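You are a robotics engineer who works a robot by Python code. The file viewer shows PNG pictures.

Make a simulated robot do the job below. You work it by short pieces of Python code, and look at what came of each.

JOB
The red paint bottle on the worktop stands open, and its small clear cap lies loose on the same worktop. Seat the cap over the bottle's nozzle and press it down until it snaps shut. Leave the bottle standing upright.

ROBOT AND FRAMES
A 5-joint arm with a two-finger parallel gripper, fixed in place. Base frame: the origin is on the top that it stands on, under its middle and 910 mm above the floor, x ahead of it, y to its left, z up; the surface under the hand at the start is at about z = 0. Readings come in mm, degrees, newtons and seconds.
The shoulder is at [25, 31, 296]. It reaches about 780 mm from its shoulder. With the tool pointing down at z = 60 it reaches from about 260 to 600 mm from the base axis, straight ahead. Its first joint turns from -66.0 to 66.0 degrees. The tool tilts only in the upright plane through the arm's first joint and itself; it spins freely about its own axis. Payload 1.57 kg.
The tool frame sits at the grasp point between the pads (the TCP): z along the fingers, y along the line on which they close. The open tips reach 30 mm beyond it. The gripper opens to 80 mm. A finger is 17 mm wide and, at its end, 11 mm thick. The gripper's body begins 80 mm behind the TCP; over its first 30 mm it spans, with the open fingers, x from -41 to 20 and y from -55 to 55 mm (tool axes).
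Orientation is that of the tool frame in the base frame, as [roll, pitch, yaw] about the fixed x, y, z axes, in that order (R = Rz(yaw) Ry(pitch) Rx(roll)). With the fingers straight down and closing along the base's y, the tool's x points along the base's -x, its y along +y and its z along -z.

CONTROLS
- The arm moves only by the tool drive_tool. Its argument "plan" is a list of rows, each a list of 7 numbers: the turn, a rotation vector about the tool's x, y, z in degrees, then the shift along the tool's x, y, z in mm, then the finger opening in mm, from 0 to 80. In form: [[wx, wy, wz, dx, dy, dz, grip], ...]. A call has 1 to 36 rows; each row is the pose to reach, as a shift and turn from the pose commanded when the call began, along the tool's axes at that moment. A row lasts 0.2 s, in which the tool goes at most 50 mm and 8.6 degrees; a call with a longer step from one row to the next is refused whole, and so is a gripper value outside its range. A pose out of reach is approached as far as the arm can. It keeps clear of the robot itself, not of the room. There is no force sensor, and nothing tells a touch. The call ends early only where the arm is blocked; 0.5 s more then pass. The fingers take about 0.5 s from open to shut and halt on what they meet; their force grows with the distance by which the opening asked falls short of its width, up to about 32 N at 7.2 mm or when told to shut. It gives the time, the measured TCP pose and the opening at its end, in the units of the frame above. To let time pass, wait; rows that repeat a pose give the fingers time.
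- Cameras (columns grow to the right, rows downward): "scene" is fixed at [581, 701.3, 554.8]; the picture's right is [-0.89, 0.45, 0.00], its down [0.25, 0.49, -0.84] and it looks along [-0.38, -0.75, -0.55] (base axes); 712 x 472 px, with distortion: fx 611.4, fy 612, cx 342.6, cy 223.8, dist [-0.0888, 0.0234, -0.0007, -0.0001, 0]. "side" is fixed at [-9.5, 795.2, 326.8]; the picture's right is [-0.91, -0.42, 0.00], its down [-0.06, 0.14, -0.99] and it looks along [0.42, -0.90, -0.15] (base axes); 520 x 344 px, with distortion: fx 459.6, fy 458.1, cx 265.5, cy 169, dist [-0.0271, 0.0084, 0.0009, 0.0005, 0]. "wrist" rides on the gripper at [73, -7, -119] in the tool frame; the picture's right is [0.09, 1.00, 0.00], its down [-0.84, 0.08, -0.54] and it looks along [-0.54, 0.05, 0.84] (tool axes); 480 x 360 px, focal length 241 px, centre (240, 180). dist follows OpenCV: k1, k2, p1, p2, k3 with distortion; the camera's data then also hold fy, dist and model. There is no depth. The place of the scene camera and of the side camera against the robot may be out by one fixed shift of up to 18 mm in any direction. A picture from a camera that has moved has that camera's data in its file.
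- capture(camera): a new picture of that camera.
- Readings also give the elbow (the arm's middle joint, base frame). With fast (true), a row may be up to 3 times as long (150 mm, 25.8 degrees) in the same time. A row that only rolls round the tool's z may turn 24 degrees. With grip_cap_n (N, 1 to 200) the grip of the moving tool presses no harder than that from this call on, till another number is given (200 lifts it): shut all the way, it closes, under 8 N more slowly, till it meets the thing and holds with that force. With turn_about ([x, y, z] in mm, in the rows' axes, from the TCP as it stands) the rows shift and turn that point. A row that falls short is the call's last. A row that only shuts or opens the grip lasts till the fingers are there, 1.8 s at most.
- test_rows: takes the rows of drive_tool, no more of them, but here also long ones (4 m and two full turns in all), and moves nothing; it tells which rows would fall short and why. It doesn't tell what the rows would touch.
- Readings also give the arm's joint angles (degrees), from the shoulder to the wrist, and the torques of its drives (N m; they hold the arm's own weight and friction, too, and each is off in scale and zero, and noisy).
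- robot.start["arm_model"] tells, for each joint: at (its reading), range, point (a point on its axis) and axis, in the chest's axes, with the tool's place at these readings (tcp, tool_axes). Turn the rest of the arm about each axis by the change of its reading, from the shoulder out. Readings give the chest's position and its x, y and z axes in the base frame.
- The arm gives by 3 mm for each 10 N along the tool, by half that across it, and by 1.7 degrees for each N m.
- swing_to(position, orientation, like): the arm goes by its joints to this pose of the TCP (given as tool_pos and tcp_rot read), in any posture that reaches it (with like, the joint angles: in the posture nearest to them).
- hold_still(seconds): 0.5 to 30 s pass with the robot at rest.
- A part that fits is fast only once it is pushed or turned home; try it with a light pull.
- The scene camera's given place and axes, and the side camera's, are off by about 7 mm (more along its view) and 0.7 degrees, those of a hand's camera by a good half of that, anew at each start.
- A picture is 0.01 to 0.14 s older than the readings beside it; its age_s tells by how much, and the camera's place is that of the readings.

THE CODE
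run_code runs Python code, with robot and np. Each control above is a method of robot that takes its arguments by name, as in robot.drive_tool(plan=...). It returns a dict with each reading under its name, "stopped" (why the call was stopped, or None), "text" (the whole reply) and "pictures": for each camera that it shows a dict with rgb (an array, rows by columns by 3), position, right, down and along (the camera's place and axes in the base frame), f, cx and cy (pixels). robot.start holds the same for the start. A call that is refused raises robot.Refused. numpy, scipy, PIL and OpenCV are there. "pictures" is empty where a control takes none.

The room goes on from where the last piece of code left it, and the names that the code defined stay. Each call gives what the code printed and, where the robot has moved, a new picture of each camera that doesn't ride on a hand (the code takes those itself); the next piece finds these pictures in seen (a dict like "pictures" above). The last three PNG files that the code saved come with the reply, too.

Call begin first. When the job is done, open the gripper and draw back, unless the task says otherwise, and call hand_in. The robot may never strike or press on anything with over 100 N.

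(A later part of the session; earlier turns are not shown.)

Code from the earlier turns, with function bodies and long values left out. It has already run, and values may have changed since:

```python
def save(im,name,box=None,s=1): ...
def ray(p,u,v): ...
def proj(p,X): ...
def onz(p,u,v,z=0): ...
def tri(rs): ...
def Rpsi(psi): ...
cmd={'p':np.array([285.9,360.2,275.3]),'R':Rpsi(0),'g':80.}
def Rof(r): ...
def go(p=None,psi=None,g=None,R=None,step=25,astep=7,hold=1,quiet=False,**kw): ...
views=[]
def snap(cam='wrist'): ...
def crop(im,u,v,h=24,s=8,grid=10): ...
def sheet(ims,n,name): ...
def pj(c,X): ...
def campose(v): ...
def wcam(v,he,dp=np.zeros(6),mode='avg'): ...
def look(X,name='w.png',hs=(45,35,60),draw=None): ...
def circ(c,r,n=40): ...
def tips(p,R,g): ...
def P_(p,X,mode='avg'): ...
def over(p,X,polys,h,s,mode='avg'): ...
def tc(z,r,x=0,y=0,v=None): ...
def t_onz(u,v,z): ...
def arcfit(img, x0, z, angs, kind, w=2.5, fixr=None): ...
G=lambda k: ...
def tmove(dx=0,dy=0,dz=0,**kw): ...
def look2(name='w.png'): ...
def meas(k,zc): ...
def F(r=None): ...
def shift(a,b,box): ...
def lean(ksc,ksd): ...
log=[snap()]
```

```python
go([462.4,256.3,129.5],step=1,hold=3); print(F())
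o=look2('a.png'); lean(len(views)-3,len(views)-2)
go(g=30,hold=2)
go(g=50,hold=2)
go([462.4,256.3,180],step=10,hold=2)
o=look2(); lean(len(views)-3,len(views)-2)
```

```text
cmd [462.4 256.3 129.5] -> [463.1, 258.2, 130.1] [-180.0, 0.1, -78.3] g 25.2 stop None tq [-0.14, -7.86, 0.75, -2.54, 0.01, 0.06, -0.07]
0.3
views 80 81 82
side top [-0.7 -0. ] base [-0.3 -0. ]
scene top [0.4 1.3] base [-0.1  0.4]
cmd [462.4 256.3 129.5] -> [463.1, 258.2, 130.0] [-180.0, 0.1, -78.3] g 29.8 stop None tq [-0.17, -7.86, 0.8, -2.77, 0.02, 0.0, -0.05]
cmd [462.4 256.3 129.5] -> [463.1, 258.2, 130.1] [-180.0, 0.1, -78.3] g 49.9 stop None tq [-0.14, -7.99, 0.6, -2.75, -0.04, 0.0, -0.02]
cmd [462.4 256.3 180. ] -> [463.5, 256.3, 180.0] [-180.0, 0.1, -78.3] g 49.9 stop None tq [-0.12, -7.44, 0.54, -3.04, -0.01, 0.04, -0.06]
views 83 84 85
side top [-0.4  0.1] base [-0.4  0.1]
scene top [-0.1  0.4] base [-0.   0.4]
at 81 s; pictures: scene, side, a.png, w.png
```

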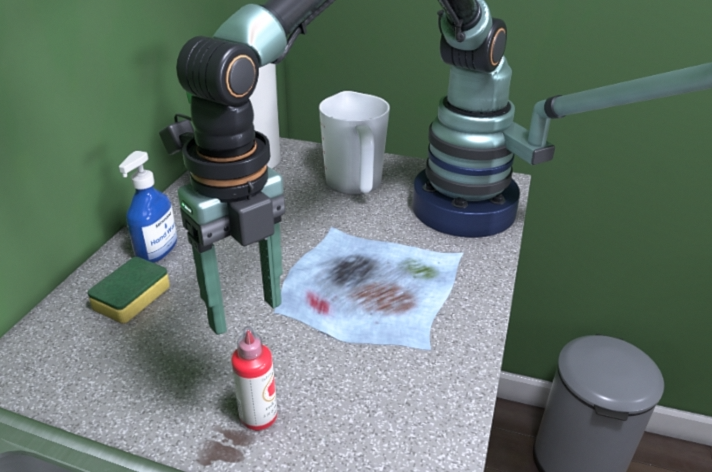

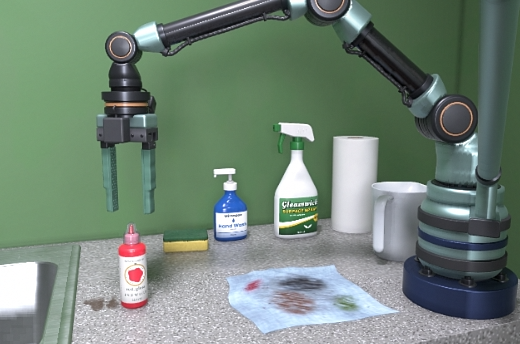

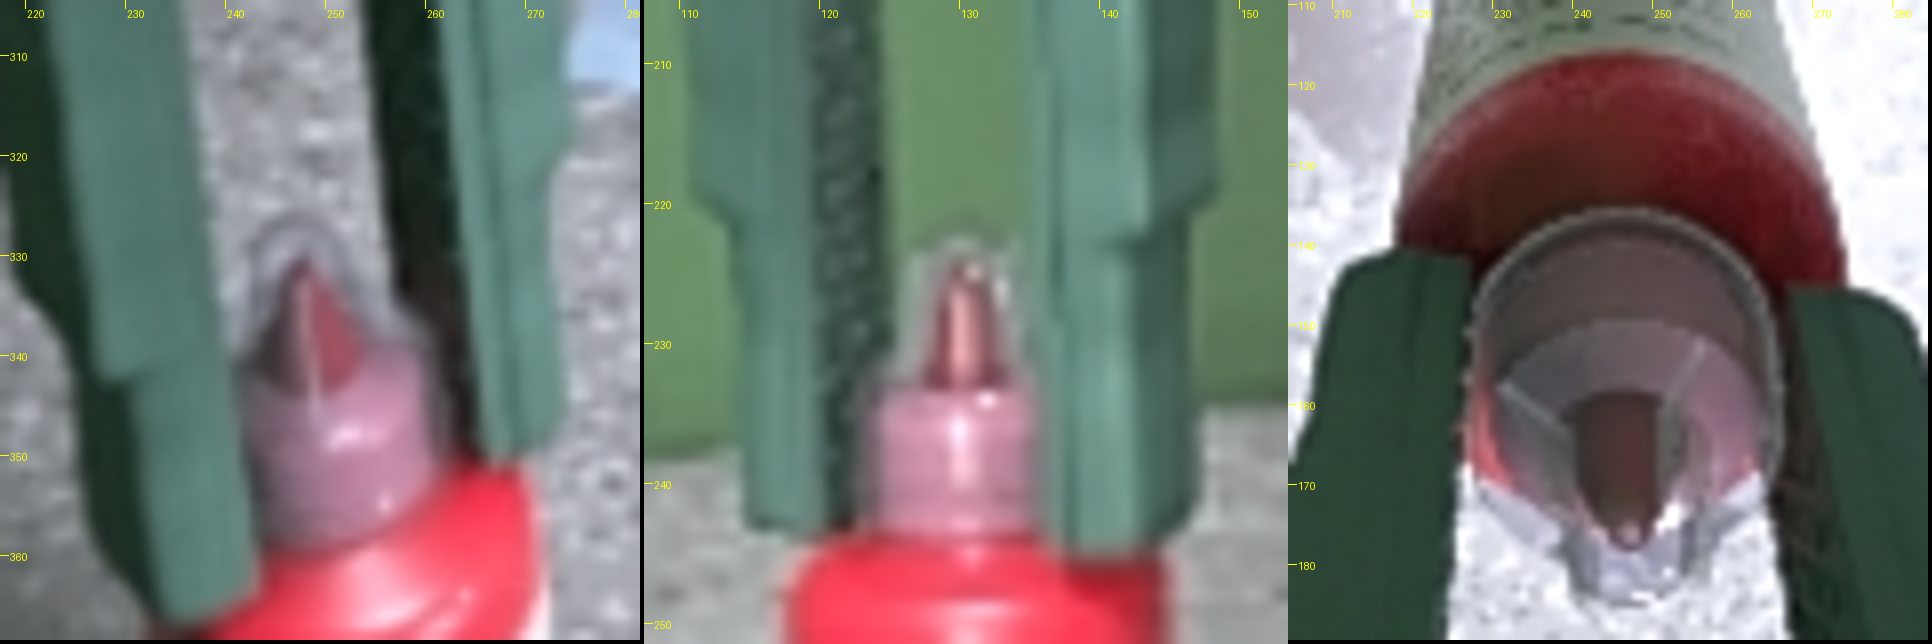

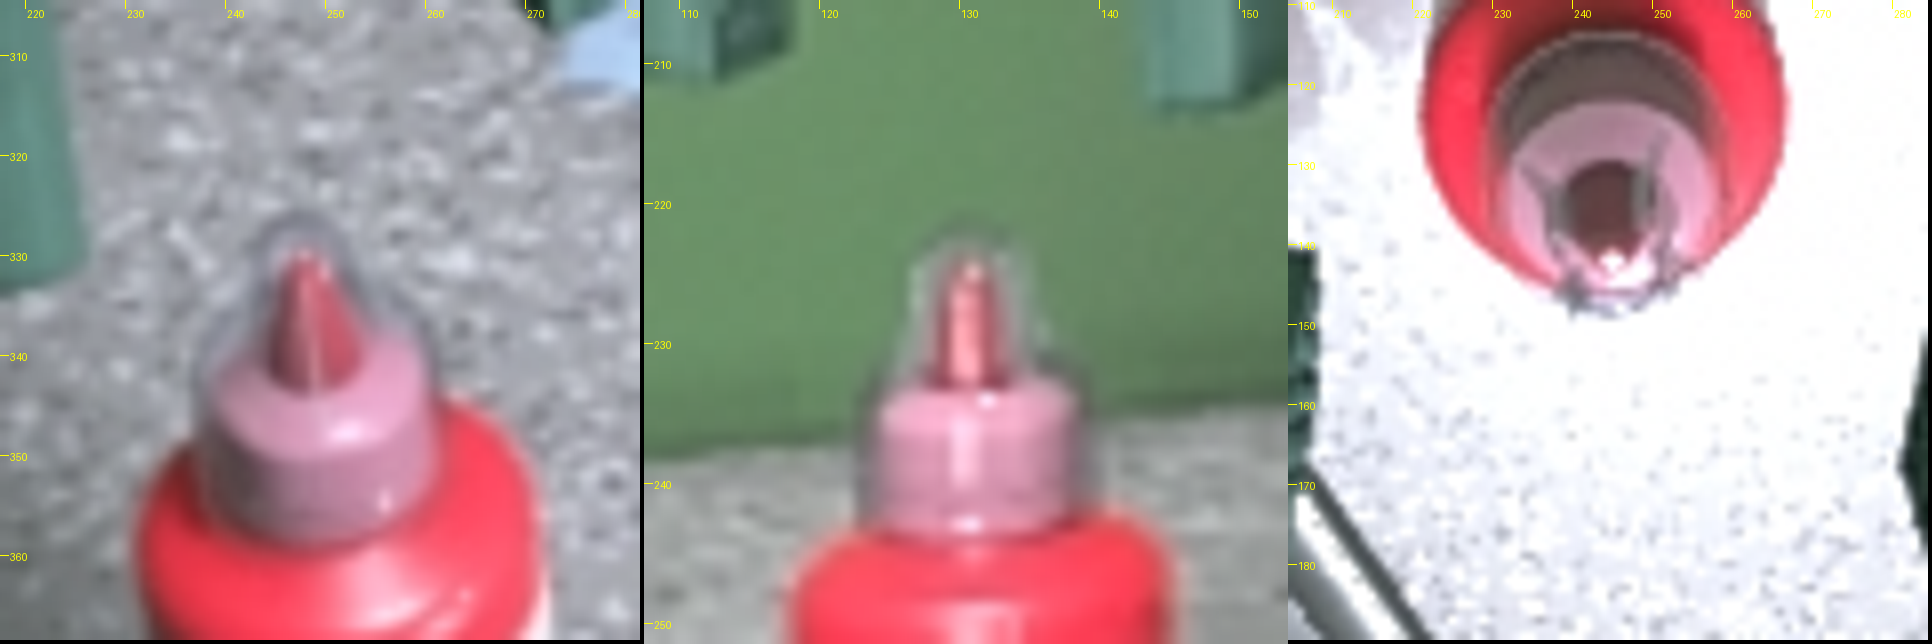

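```python
ref=(83,84,85)
meas(85,63.8)
go([462.5,256.4,180],g=0,hold=5)
go([462.5,256.4,169],step=3,hold=2); print(F())
o=look2()
```

```text
85 nozzle base (array([0.62, 0.44, 4.71]), 0.05) shoulder (array([ 0.91,  0.18, 20.18]), 0.33)
cmd [462.5 256.4 180. ] -> [463.6, 256.3, 180.0] [-180.0, 0.1, -78.3] g 0.1 stop None tq [-0.09, -7.94, 0.5, -2.65, 0.01, -0.04, -0.05]
cmd [462.5 256.4 169. ] -> [462.1, 255.0, 170.7] [-180.0, 0.1, -78.3] g 0.1 stop None tq [-0.34, -7.9, 0.55, -2.73, 0.01, 0.07, -0.06]
0.2
views 86 87 88
at 85 s; pictures: scene, side, w.png
```

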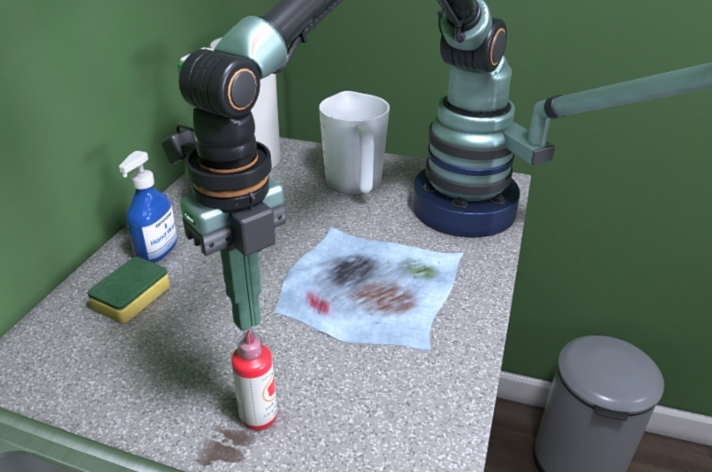

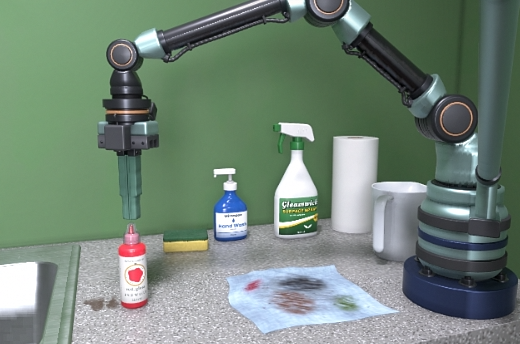

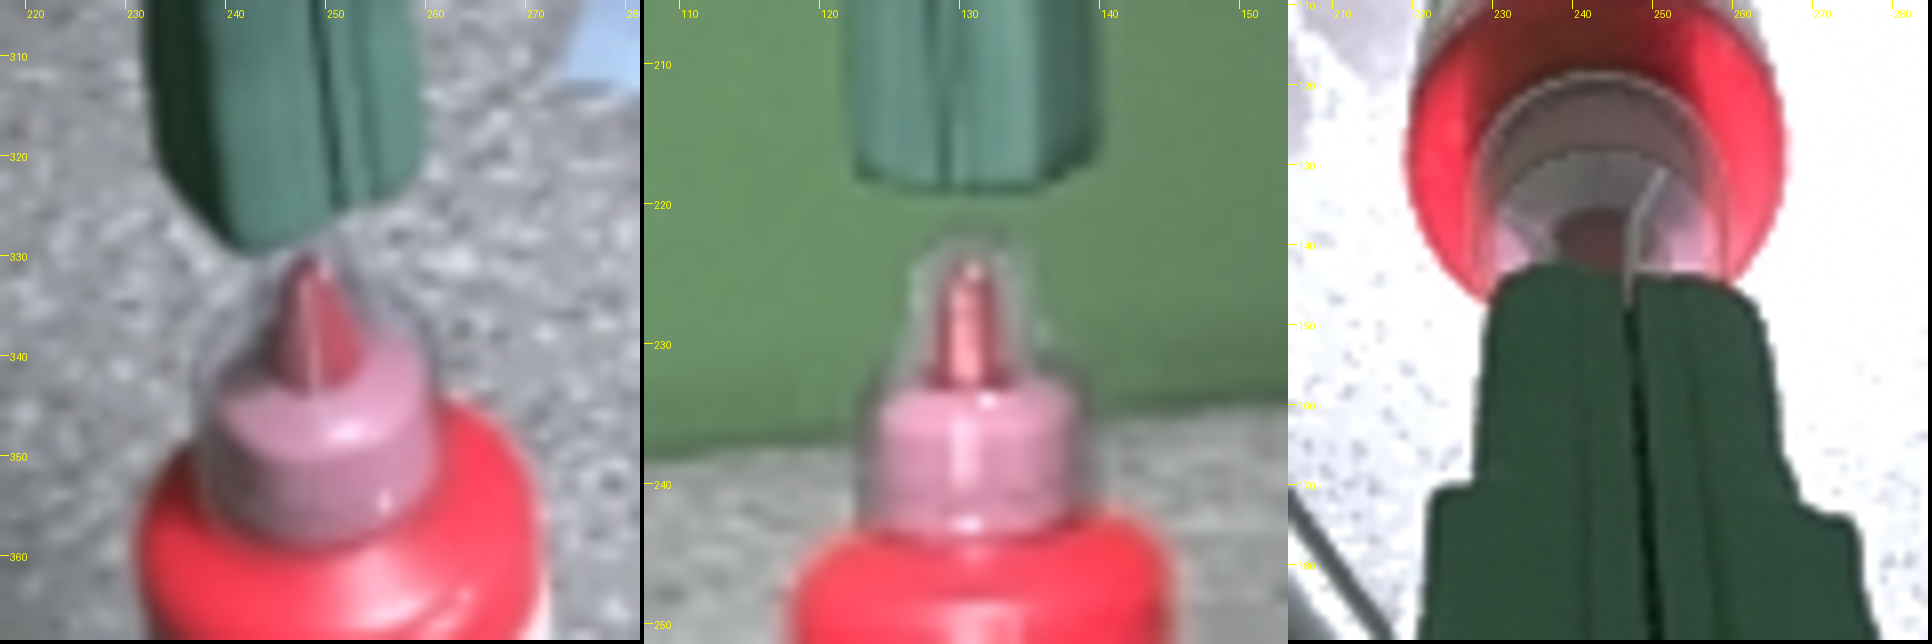

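```python
tmove(0,-0.6,3,step=1,hold=2); print(F())
log=[];log2=[]
for z in(163,160,157,154):
    r=go([cmd['p'][0],cmd['p'][1],z],step=1,hold=2); print('  F',F()); log.append(snap('side'));log2.append(snap('wrist'))
    sft=shift(views[84]['rgb'],log[-1]['rgb'],(114,247,150,260)); print('  top shift',sft)
    if r['stopped'] or F()>30 or abs(sft[0])>1.5: break
sheet([crop(v['rgb'],131,232,h=20,s=11)[0] for v in log]+[crop(v['rgb'],245,130,h=31,s=7)[0] for v in log2],len(log),'a.png')
```

```text
cmd [463.1 256.5 166. ] -> [461.7, 254.9, 165.3] [-180.0, 0.1, -78.3] g 0.1 stop None tq [-0.44, -8.07, 0.79, -2.53, -0.02, -0.01, -0.08]
-0.1
cmd [463.1 256.5 163. ] -> [463.0, 256.4, 164.8] [180.0, 0.0, -78.2] g 0.1 stop None tq [0.03, -6.1, 0.62, -1.99, 0.02, 0.0, -0.07]
  F 3.9
  top shift [0. 0.]
cmd [463.1 256.5 160. ] -> [464.8, 256.2, 164.7] [-179.9, 0.0, -78.2] g 0.1 stop None tq [0.54, -2.98, 0.71, -1.06, 0.01, -0.11, -0.04]
  F 10.2
  top shift [-0.1 -0.4]
cmd [463.1 256.5 157. ] -> [463.6, 256.8, 164.5] [-179.9, 0.0, -78.1] g 0.1 stop None tq [-0.22, -0.6, 0.83, -0.18, -0.03, -0.47, -0.04]
  F 15.1
  top shift [-0.4 -0. ]
cmd [463.1 256.5 154. ] -> [463.9, 256.3, 164.4] [-179.7, 0.1, -78.1] g 0.1 stop None tq [0.47, 1.88, 0.58, 0.96, 0.0, -0.6, 0.0]
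  F 20.2
  top shift [-0.3 -0.1]
at 91 s; pictures: scene, side, a.png
```

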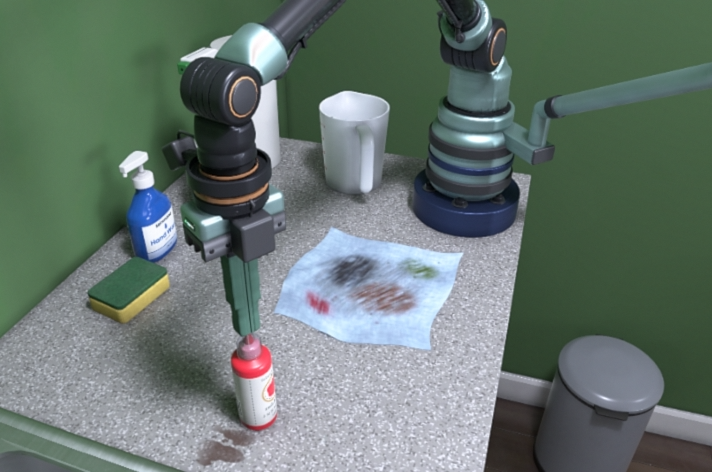

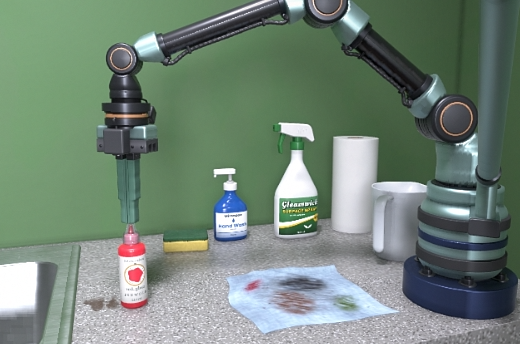

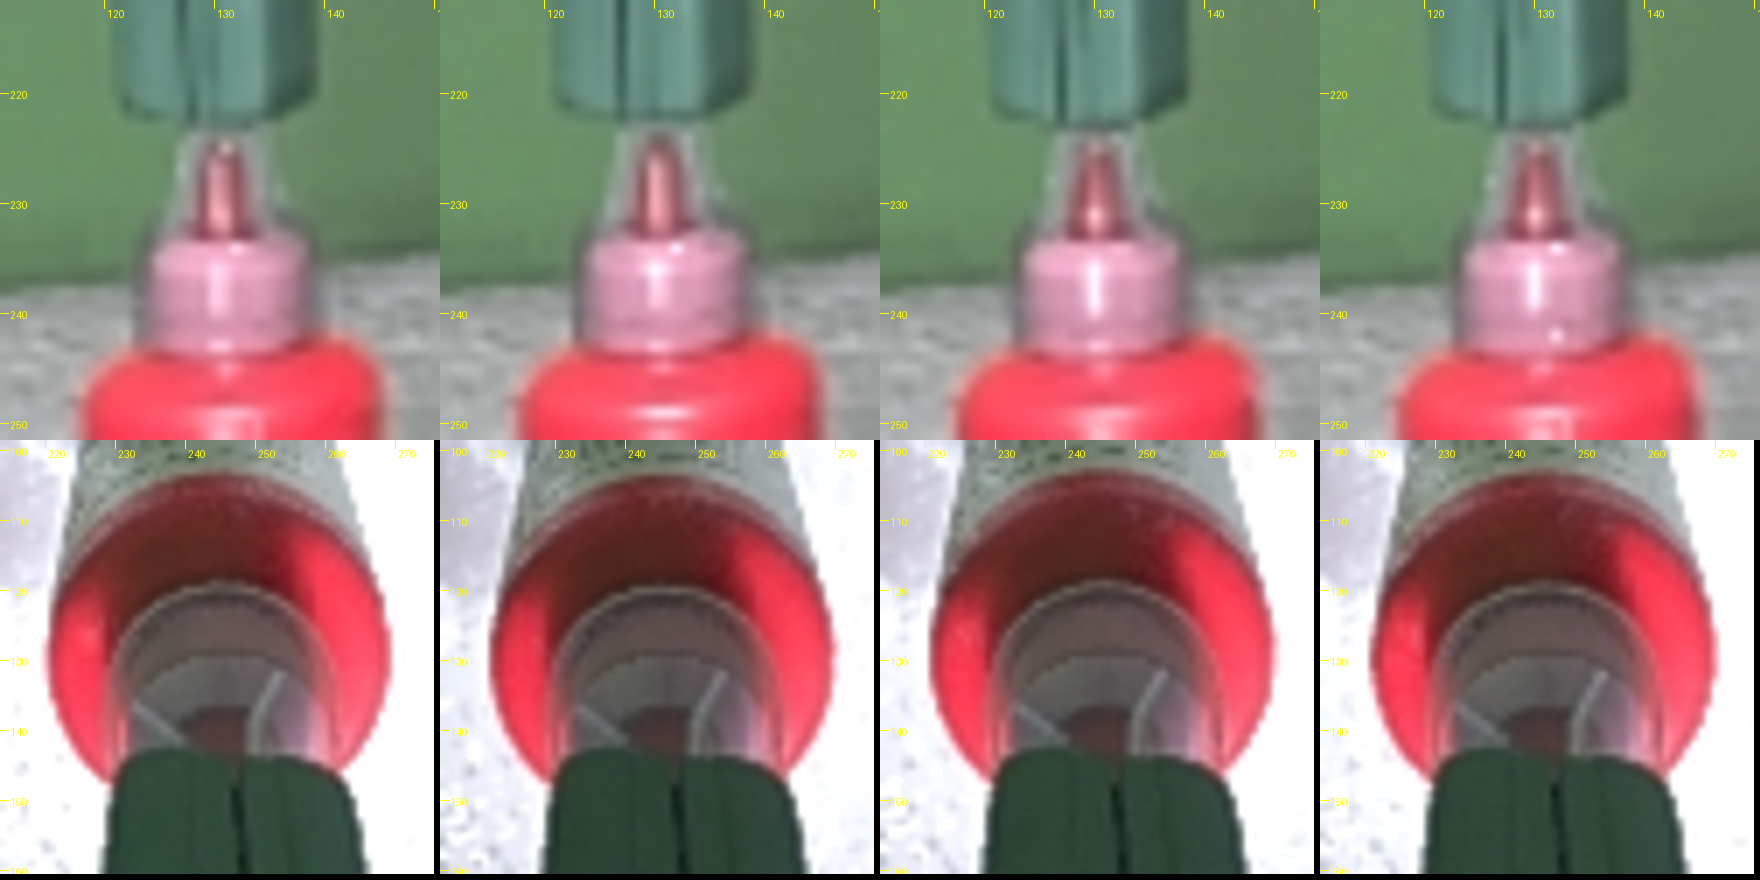

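```python
log=[];log2=[]
for z in(151,148,146):
    r=go([cmd['p'][0]-0.15,cmd['p'][1]-0.1,z],step=1,hold=3); print('  F',F()); log.append(snap('side'));log2.append(snap('wrist'))
    sft=shift(views[84]['rgb'],log[-1]['rgb'],(114,247,150,260)); print('  top shift',sft)
    if r['stopped'] or F()>36 or abs(sft[0])>1.5: break
go([463.1,256.6,163],step=2,hold=1); print(F())
go([463.1,256.6,168],step=1,hold=2); print(F())
log.append(snap('side'));log2.append(snap('wrist'))
sheet([crop(v['rgb'],131,232,h=20,s=11)[0] for v in log]+[crop(v['rgb'],245,130,h=31,s=7)[0] for v in log2],len(log),'a.png')
```

```text
cmd [462.9 256.4 151. ] -> [464.0, 256.3, 164.3] [-179.7, 0.0, -78.2] g 0.1 stop None tq [0.47, 3.23, 0.73, 1.76, -0.03, -0.66, -0.04]
  F 22.9
  top shift [-0.4 -0.1]
cmd [462.8 256.3 148. ] -> [464.6, 257.1, 163.2] [-179.7, 0.0, -78.2] g 0.1 stop None tq [0.33, 5.47, 0.6, 2.07, 0.0, -0.83, -0.04]
  F 27.5
  top shift [-0.9 -0.2]
cmd [462.6 256.2 146. ] -> [464.7, 257.3, 163.2] [-179.4, 0.2, -78.2] g 0.1 stop None tq [0.12, 8.43, 0.57, 3.03, -0.01, -0.9, -0.05]
  F 33.5
  top shift [-1.  -0.1]
cmd [463.1 256.6 163. ] -> [464.4, 257.0, 165.1] [180.0, 0.0, -78.1] g 0.1 stop None tq [0.17, -6.03, 0.57, -1.45, 0.0, -0.07, -0.06]
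4.0
cmd [463.1 256.6 168. ] -> [463.6, 257.3, 167.7] [179.9, 0.0, -78.3] g 0.1 stop None tq [-0.31, -7.88, 0.61, -2.81, -0.02, -0.02, -0.07]
0.2
at 98 s; pictures: scene, side, a.png
```

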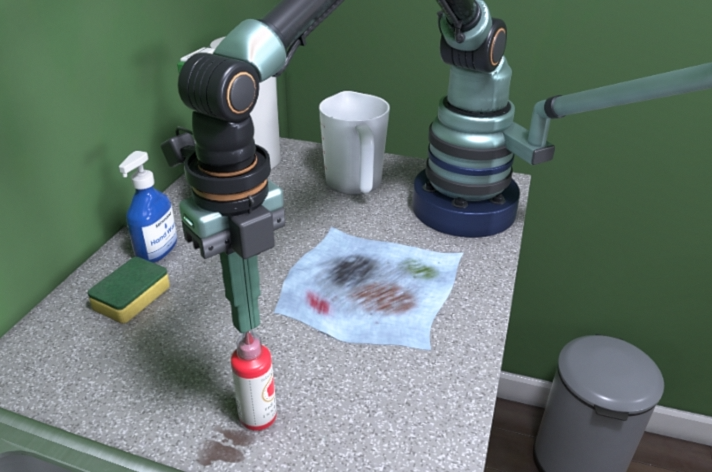

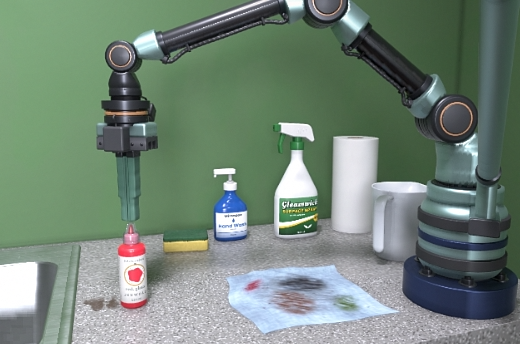

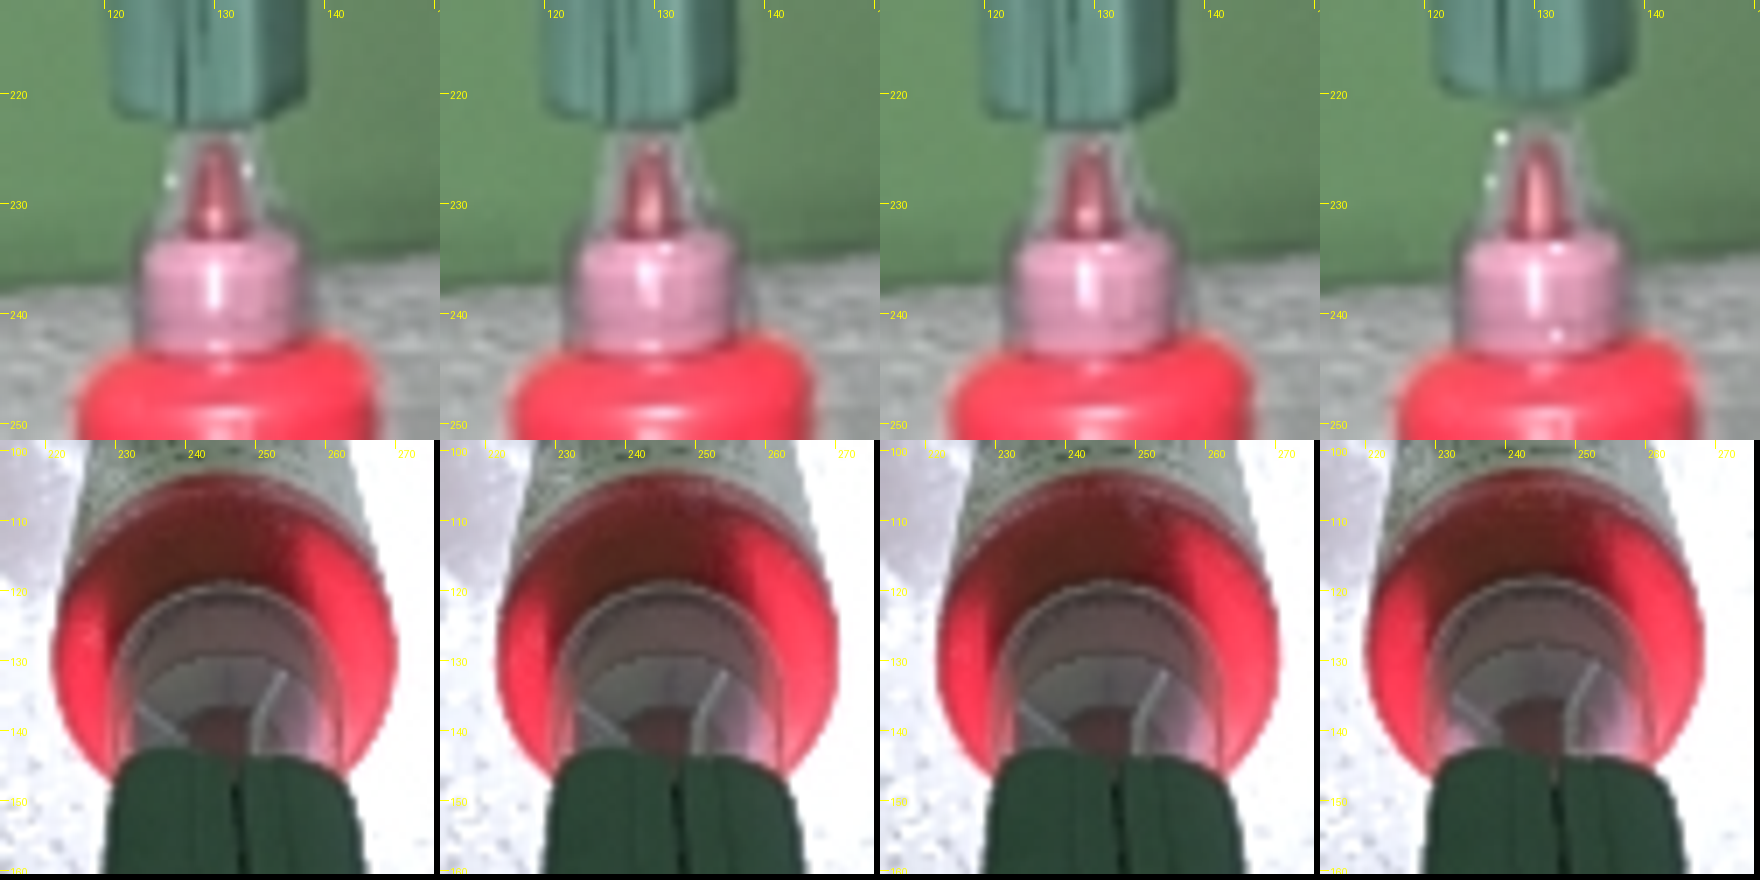

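```python
go([463.1,256.6,215],step=12)
go([380,300,270],g=80,step=25,hold=2,grip_cap_n=200)
robot.hold_still(seconds=2)
o=[snap(c) for c in('scene','side','wrist')]
lean(len(views)-3,len(views)-2)
sheet([crop(o[0]['rgb'],254,378,h=60,s=6)[0],crop(o[1]['rgb'],132,266,h=51,s=7)[0]],2,'w.png')
```

```text
cmd [463.1 256.6 215. ] -> [463.0, 255.4, 215.3] [179.9, 0.0, -78.3] g 0.1 stop None tq [0.16, -7.49, 0.47, -3.01, -0.03, 0.06, -0.12]
cmd [380. 300. 270.] -> [382.0, 300.3, 273.8] [-179.6, 0.1, -78.0] g 79.9 stop None tq [0.02, -6.62, 0.49, -2.88, -0.04, 0.05, -0.06]
side top [-0.8 -0. ] base [-0.7 -0. ]
scene top [-0.6  0.6] base [-0.7  0.7]
at 103 s; pictures: scene, side, w.png
```

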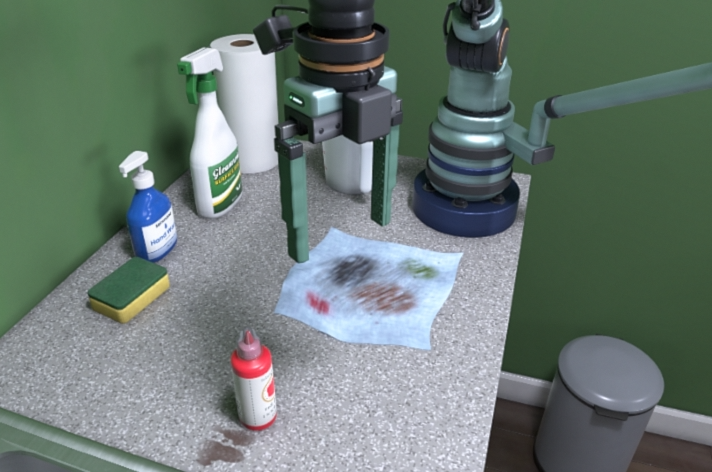

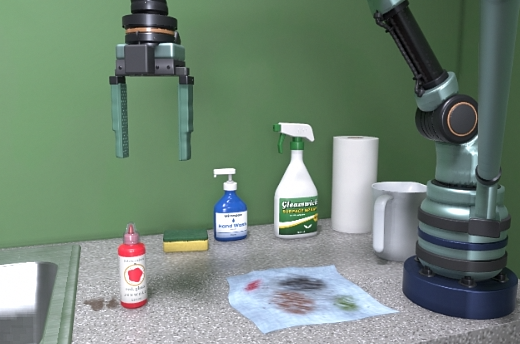

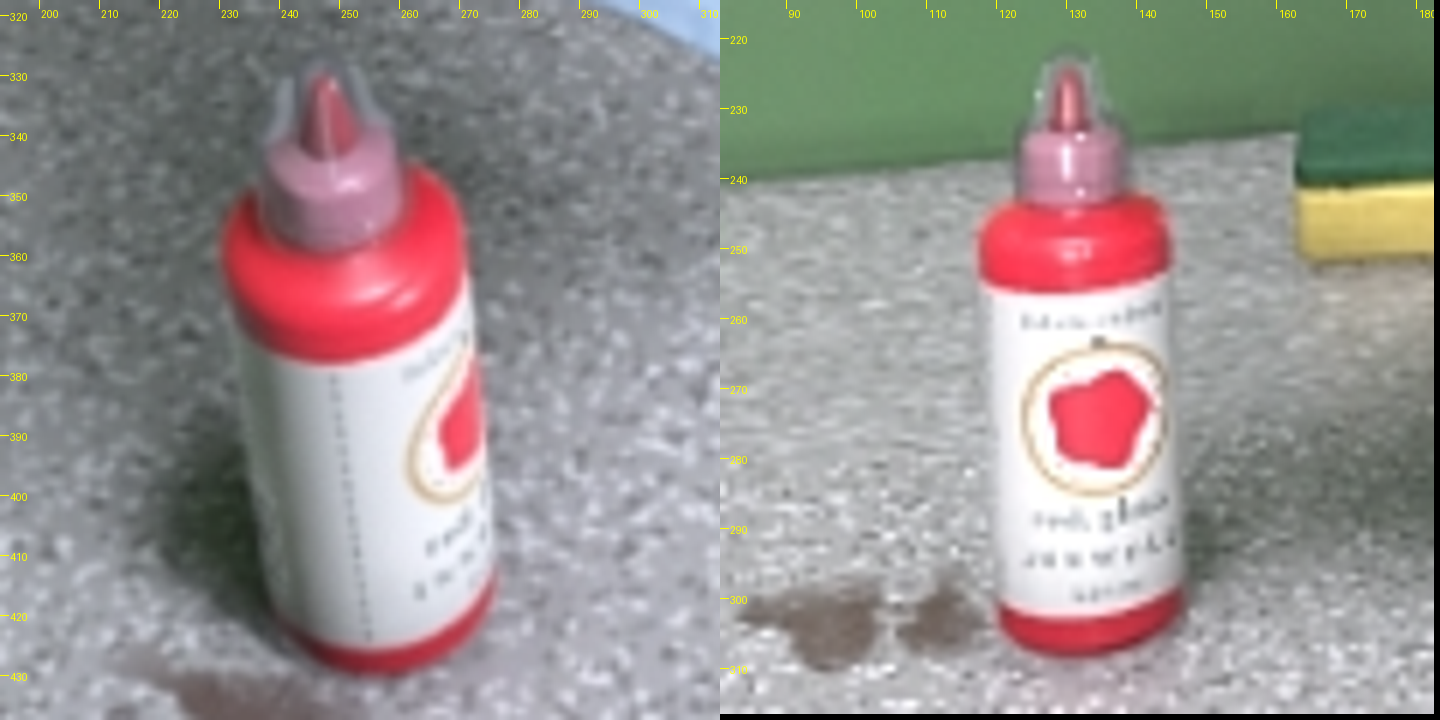

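Request:
hand_in()

```text
Handed in.
```

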